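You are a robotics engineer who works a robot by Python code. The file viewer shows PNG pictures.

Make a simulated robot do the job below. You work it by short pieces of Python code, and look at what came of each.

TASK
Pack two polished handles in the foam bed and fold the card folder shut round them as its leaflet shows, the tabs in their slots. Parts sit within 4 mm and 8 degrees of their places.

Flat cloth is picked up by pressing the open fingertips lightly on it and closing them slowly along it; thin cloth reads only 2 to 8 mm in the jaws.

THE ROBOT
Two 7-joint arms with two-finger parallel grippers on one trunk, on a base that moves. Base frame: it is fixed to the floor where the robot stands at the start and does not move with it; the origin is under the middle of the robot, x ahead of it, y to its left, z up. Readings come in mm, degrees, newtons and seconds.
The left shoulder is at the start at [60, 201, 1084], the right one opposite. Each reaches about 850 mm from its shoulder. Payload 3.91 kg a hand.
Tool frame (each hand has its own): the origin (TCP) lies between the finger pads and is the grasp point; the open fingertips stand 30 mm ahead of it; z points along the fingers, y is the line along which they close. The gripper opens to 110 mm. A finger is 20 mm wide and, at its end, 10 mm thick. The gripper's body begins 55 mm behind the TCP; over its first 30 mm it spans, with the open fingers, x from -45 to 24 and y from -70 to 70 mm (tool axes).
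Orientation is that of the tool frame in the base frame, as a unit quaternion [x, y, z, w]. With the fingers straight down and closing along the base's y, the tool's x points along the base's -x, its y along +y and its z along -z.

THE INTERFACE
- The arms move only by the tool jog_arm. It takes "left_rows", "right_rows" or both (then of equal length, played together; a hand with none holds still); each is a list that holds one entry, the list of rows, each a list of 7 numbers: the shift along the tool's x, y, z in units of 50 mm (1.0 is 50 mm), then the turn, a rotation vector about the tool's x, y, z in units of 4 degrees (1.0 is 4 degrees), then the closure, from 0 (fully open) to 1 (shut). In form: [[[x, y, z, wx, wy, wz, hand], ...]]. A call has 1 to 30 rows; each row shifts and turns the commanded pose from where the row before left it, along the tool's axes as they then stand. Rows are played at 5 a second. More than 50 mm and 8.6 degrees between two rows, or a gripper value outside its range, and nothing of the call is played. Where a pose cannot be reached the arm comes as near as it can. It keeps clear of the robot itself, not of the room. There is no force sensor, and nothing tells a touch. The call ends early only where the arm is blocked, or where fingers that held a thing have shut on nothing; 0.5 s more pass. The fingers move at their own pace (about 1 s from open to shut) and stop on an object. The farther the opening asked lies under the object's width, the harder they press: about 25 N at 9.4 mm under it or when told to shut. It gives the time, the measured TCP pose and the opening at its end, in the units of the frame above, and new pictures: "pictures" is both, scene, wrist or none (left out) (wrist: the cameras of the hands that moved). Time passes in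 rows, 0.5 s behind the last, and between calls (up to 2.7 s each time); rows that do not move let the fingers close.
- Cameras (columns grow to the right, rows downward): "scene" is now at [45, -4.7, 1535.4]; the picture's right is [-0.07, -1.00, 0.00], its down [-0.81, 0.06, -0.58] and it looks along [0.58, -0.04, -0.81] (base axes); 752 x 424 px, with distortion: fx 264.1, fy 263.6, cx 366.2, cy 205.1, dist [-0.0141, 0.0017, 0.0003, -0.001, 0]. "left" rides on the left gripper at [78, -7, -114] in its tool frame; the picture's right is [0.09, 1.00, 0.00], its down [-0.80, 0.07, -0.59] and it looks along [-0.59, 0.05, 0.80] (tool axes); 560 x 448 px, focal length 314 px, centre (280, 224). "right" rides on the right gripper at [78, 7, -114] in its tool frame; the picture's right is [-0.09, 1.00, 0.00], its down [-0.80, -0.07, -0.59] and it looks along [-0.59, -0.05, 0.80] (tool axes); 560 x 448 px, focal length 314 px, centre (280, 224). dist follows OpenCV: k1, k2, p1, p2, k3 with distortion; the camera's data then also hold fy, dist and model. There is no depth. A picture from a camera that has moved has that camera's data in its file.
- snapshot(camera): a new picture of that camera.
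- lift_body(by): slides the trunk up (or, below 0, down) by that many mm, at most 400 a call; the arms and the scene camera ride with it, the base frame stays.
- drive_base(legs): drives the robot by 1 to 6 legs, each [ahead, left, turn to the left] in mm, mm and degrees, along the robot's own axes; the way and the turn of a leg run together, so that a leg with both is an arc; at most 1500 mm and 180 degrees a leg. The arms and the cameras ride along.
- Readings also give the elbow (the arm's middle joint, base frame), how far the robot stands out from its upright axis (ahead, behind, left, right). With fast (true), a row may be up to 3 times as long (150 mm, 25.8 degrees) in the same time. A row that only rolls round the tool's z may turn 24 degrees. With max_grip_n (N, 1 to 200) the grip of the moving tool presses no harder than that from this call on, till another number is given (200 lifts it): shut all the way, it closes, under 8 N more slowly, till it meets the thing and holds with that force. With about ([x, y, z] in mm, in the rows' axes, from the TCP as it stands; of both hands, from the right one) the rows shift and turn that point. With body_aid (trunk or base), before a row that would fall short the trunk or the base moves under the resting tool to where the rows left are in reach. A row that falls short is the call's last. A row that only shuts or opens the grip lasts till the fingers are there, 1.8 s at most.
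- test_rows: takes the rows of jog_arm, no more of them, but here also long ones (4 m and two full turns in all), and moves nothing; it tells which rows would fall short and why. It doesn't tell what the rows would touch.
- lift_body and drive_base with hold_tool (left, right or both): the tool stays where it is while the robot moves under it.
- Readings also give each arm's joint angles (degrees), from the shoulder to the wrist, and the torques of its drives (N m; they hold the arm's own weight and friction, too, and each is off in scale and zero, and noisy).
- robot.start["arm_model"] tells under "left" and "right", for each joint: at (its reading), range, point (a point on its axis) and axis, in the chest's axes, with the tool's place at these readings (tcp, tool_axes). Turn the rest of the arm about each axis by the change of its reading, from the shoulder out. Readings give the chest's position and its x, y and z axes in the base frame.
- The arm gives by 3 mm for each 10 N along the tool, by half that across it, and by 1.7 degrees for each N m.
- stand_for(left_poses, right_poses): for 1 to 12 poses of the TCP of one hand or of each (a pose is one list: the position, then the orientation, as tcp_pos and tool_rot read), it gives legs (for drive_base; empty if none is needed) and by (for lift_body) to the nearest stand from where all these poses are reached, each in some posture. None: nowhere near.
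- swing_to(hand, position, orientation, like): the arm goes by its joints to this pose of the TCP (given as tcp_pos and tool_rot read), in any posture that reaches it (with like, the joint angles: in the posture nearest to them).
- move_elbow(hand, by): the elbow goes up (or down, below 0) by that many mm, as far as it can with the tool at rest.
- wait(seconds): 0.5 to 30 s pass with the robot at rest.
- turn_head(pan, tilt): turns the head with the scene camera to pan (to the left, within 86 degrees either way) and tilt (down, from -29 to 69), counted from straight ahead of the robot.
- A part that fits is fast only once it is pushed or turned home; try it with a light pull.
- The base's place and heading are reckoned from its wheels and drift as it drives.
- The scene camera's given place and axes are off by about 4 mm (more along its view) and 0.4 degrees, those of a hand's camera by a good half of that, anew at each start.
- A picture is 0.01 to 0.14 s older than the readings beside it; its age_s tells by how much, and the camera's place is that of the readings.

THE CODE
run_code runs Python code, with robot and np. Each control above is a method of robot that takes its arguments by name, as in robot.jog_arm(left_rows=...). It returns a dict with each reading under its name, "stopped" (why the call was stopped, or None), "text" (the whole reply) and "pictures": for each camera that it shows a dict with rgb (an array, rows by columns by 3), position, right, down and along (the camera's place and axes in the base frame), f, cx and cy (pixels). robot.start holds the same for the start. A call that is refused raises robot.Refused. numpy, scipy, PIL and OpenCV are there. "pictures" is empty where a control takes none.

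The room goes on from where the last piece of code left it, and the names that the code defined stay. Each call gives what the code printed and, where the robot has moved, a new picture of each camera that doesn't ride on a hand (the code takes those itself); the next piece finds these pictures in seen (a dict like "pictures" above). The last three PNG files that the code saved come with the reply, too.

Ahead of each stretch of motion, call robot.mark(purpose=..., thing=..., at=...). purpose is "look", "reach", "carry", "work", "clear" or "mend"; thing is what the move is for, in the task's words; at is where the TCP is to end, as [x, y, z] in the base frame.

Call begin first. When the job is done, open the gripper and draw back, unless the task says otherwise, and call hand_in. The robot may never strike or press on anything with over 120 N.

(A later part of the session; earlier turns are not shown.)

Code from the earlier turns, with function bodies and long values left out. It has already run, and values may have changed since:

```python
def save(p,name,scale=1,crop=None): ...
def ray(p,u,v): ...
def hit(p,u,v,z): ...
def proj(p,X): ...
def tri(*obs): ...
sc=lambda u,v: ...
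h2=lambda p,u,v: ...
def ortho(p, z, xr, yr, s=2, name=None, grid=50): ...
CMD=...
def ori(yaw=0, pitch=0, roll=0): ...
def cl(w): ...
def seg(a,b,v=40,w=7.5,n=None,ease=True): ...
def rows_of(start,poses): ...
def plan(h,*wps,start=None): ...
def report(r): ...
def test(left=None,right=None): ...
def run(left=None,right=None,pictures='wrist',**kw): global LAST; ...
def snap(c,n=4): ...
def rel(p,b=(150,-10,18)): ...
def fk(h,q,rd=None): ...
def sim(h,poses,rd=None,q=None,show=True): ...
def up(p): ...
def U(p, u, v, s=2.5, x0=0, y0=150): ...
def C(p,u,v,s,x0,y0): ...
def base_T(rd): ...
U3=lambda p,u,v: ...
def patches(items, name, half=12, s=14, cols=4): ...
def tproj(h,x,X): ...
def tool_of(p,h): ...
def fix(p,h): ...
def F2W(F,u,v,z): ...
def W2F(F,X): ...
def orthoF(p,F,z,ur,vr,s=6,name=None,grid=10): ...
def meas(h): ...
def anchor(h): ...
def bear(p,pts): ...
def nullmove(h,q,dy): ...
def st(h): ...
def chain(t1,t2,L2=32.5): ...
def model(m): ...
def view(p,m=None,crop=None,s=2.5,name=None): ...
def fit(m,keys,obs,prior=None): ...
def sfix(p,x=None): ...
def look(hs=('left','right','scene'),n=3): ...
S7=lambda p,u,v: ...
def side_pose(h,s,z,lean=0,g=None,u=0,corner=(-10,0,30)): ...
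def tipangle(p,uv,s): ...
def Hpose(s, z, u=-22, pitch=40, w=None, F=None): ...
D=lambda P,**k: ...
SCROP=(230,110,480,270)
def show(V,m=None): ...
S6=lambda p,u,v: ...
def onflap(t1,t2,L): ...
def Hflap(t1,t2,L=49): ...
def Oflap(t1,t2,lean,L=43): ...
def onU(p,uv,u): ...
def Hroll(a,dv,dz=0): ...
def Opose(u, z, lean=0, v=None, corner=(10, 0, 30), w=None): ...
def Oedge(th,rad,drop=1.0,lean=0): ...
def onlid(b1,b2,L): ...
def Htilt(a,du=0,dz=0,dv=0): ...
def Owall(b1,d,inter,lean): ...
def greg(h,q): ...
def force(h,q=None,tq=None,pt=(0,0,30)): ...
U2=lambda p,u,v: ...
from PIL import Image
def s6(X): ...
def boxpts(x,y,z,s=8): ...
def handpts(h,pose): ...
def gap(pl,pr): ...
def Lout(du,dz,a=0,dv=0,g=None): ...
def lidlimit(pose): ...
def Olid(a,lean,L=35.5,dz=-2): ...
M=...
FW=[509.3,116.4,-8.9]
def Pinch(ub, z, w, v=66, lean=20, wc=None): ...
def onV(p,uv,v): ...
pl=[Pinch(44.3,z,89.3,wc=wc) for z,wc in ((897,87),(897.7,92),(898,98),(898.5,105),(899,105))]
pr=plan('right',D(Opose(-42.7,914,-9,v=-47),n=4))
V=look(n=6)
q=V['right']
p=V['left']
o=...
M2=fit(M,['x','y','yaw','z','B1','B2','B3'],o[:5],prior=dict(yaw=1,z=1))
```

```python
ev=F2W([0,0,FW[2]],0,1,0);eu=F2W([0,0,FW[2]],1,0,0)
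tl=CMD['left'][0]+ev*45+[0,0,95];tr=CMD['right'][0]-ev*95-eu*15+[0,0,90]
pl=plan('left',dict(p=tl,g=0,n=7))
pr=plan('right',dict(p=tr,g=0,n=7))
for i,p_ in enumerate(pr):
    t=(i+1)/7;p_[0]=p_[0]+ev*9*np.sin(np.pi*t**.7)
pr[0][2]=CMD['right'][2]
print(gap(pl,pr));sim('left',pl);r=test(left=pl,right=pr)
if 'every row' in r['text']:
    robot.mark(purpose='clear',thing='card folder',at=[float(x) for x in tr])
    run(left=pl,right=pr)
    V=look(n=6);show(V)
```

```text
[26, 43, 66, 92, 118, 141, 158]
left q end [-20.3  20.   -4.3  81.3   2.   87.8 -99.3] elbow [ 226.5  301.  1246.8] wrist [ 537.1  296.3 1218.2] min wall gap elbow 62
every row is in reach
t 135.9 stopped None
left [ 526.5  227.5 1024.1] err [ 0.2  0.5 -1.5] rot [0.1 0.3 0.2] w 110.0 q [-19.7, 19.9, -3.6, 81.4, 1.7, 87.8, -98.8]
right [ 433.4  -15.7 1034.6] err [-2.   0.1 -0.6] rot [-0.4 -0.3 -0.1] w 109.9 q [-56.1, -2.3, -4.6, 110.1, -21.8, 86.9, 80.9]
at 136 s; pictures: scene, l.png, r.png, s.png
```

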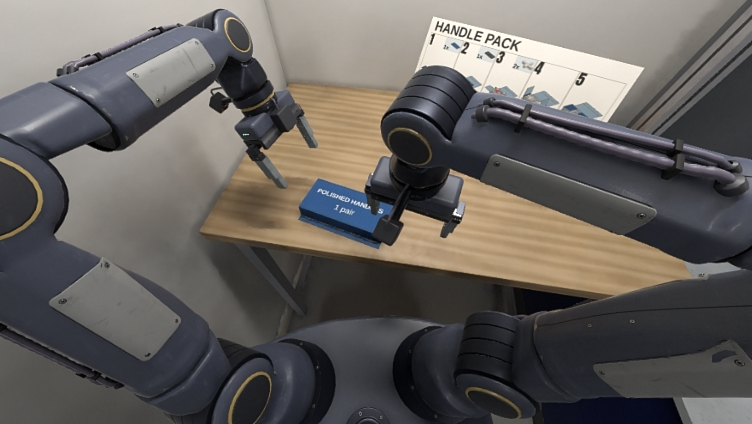

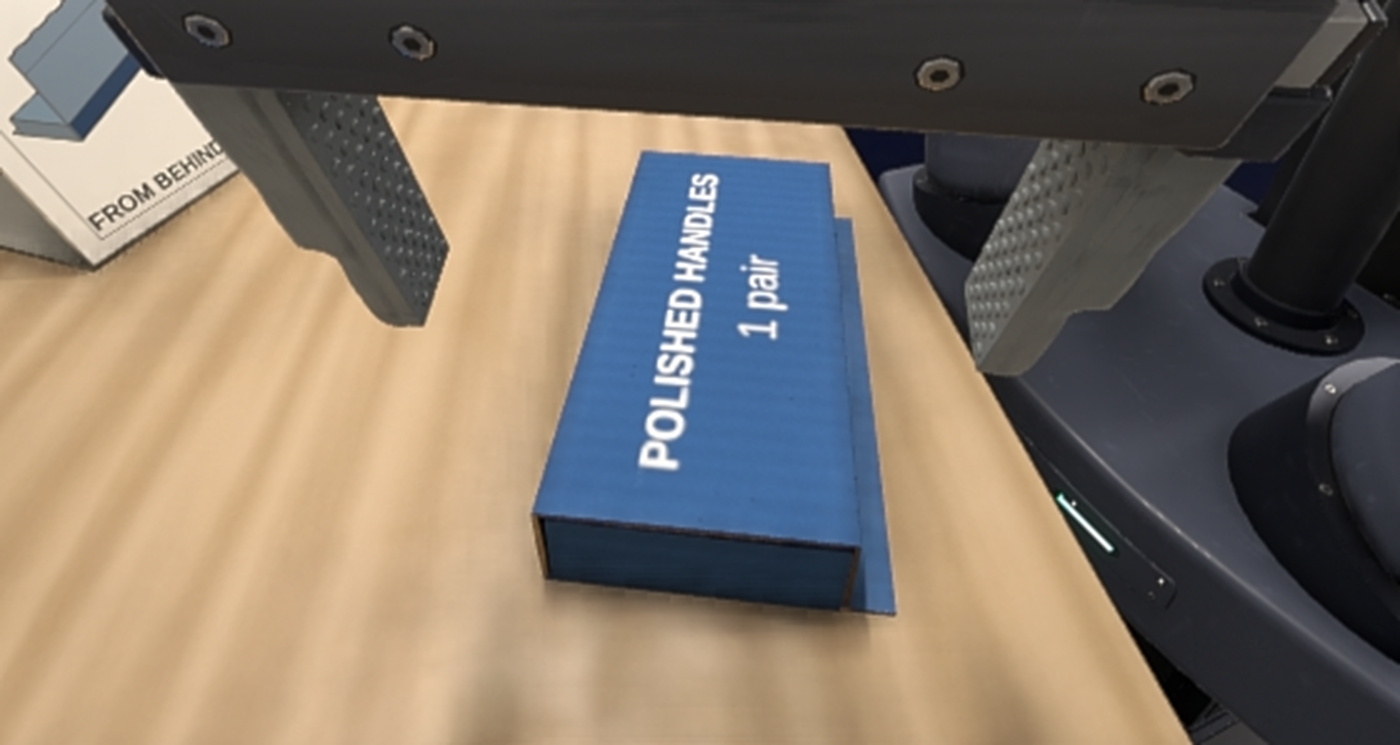

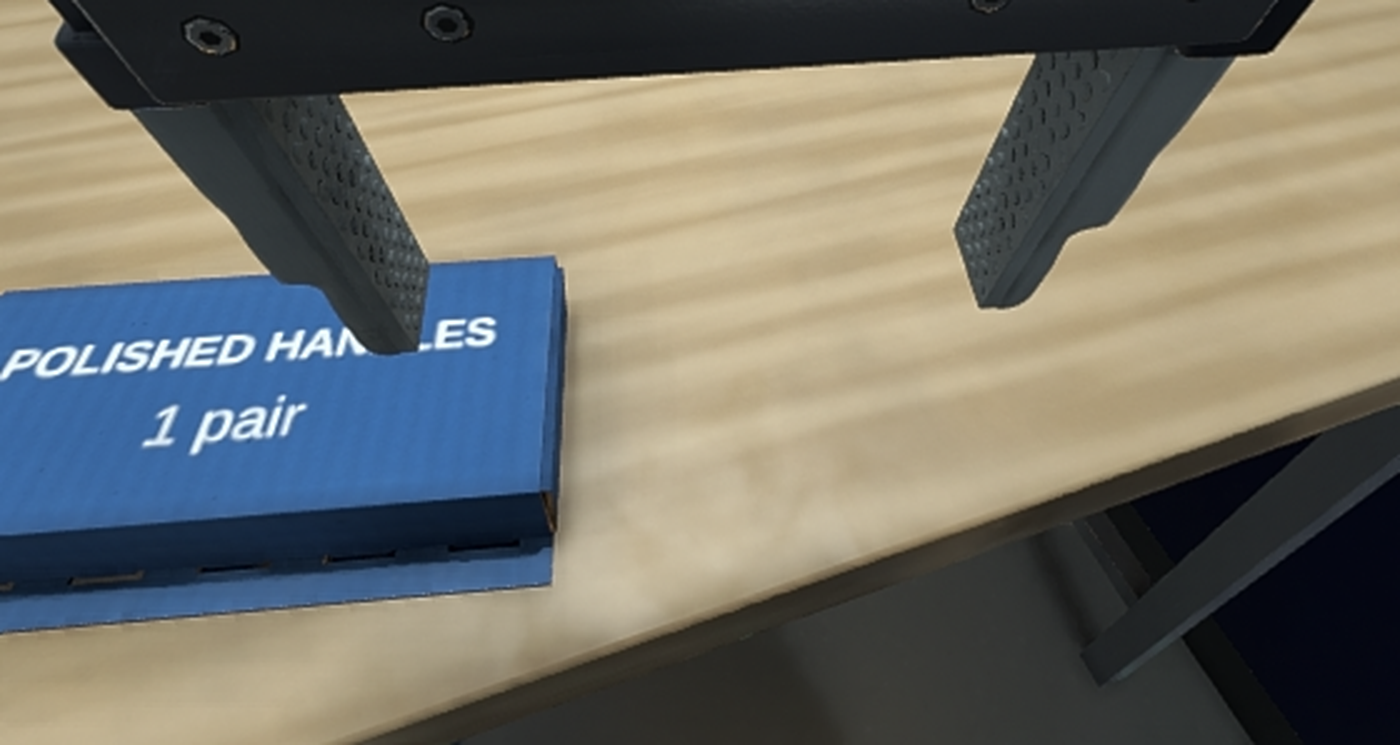

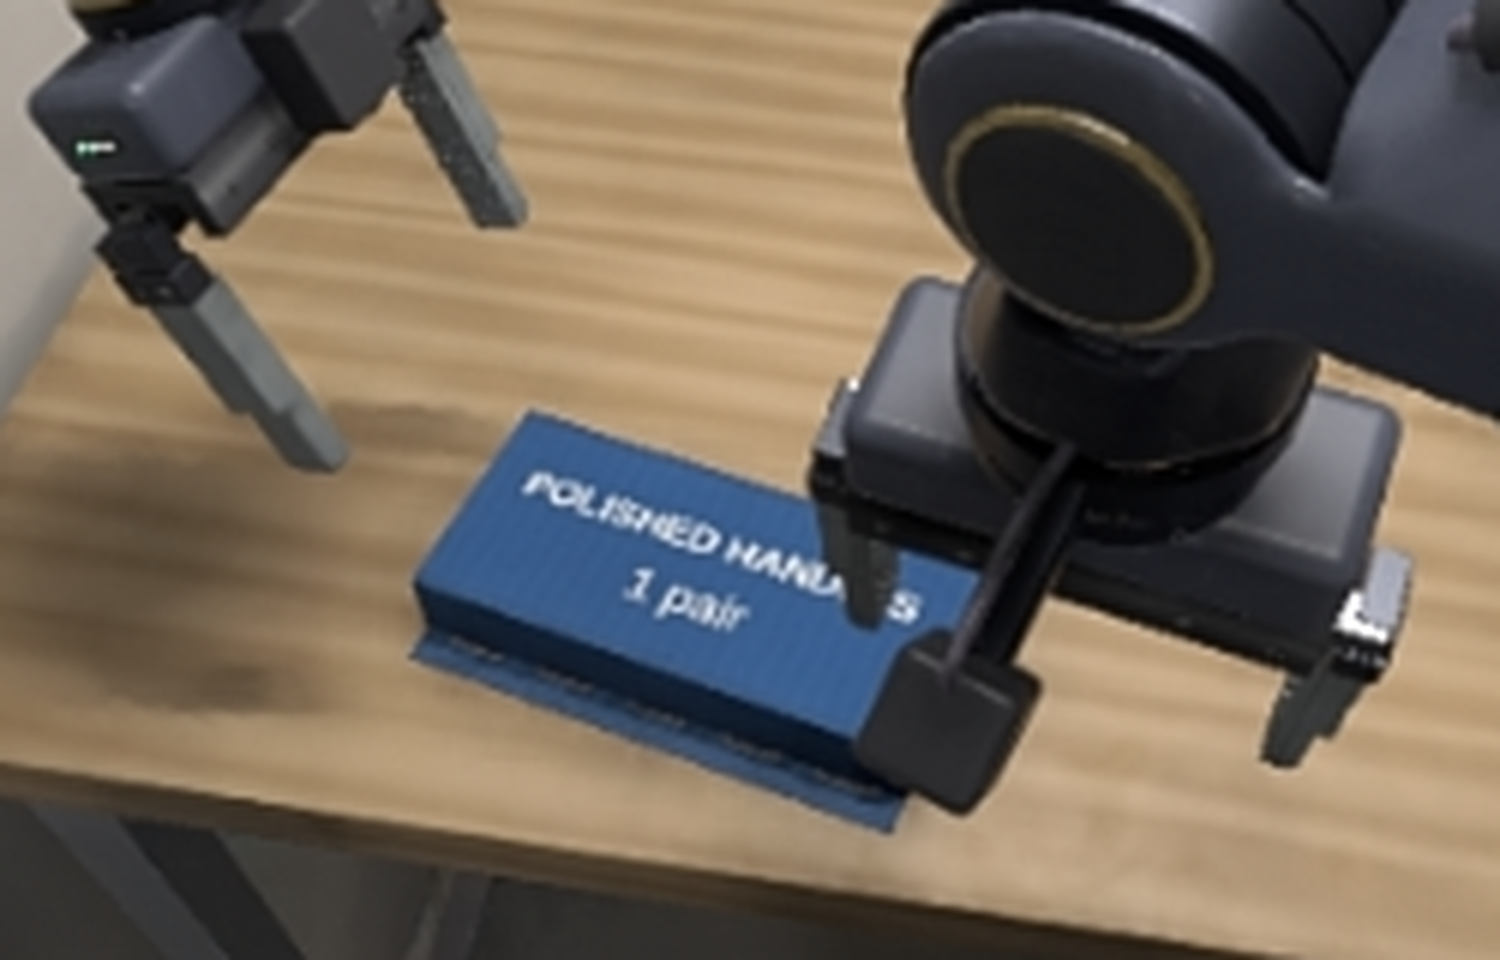

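```python
V0=V
LAST_=robot.wait(seconds=3)
V=look(n=6)
a=[view(v['right'],None,crop=(165,240,245,395),s=7) for v in (V0,V)]
Image.fromarray(np.concatenate(a,1)).save('r.png')
a=[view(v['left'],None,crop=(205,345,365,405),s=9) for v in (V0,V)]
Image.fromarray(np.concatenate(a,0)).save('l.png')
```

```text
at 139 s; pictures: scene, r.png, l.png
```

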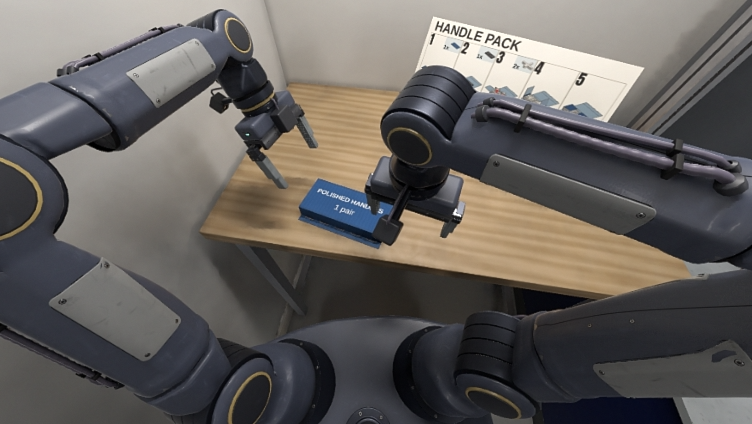

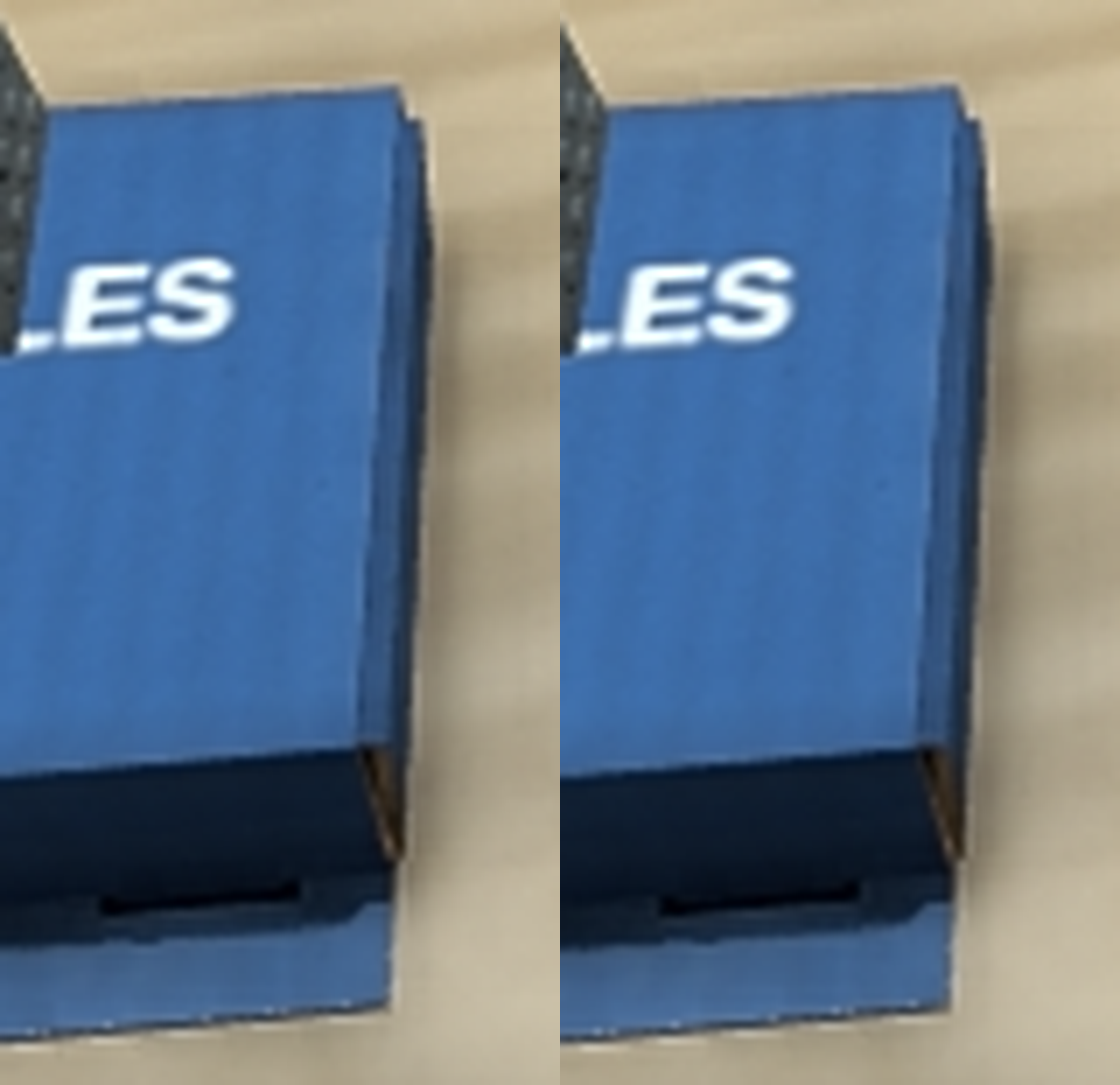

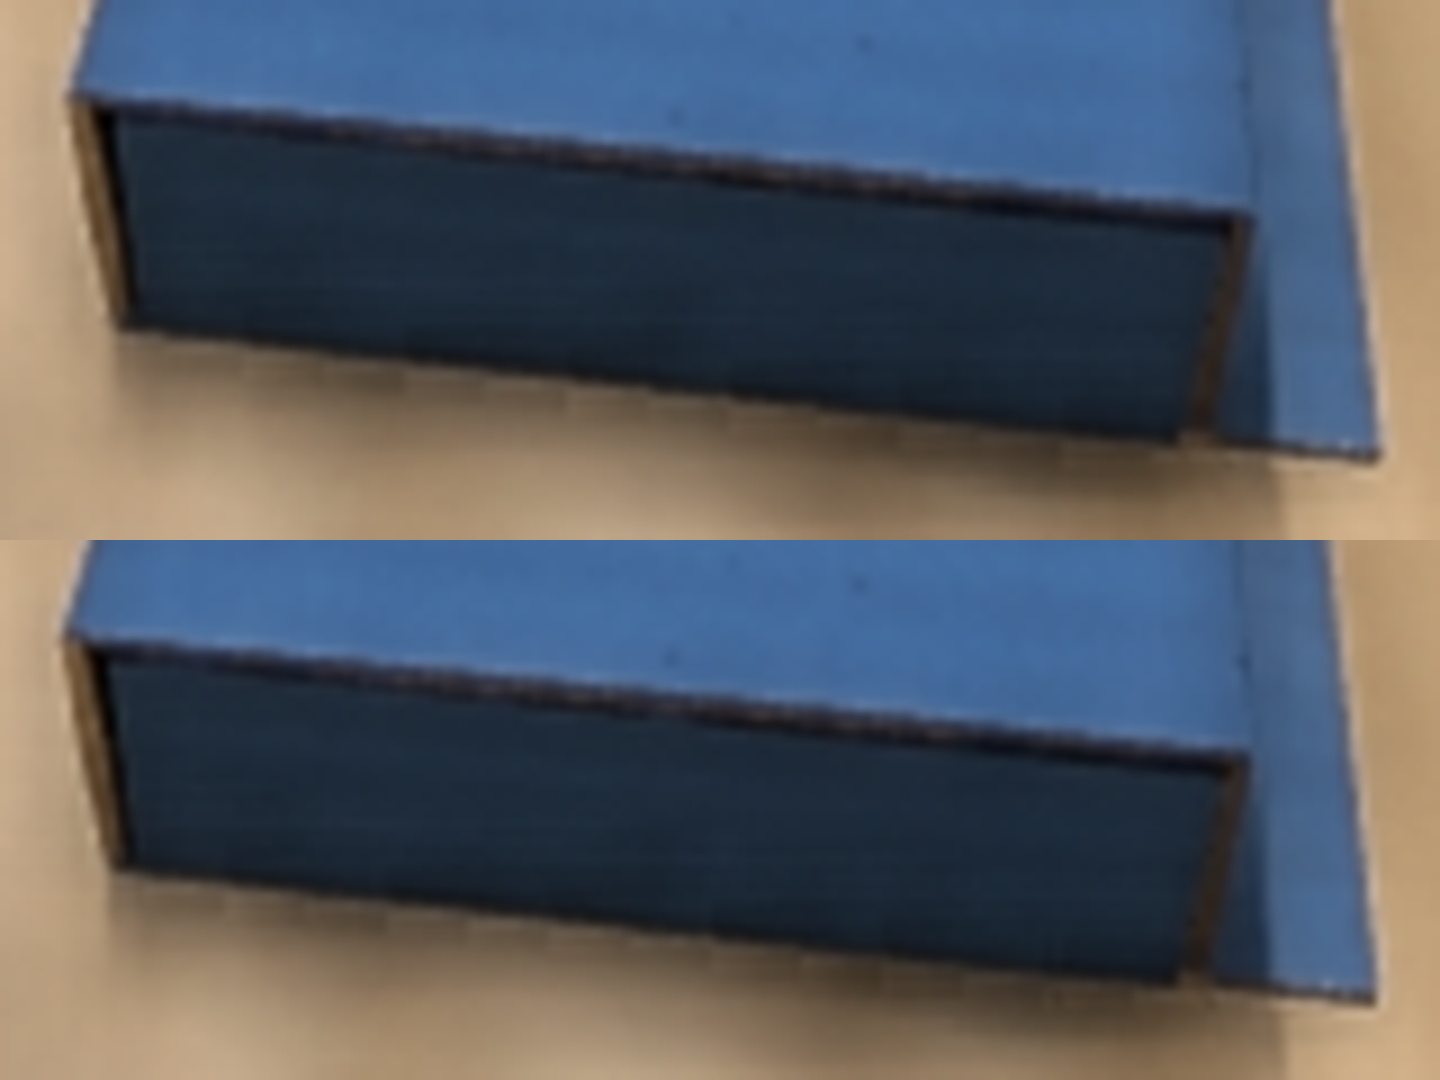

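```python
q=V0['right']
pt={k:U(q,*uv,7,165,240) for k,uv in dict(top=(383,747),bot=(405,858),lid=(358,748),fwb=(390,866),Re=(390,1008),R1=(400,88)).items()}
M3=fit(M2,['x','y','yaw','z'],[('R2',pt['lid']),('R3',pt['fwb']),('Re',pt['Re']),('R1',pt['R1'])],prior=dict(z=1))
FW=[M3['x'],M3['y'],M3['yaw']]
a=W2F(FW,hit(*pt['top'],M3['z']+29));b=W2F(FW,hit(*pt['bot'],M3['z']));print(a,b,'lean',np.degrees(np.arctan2(b[1]-a[1],29)))
```

```text
{'x': 507.0, 'y': 117.2, 'yaw': -9.3, 'z': 880.5} res [ 0.4  0.8 -0.7 -0.4  0.2  0.  -0.  -0.7]
[-42.  -99.1 909.5] [-41.4 -97.4 880.5] lean 3.2687123123618833
at 139 s; pictures: none, as the robot has not moved
```

Request:
hand_in()

```text
Handed in.
```

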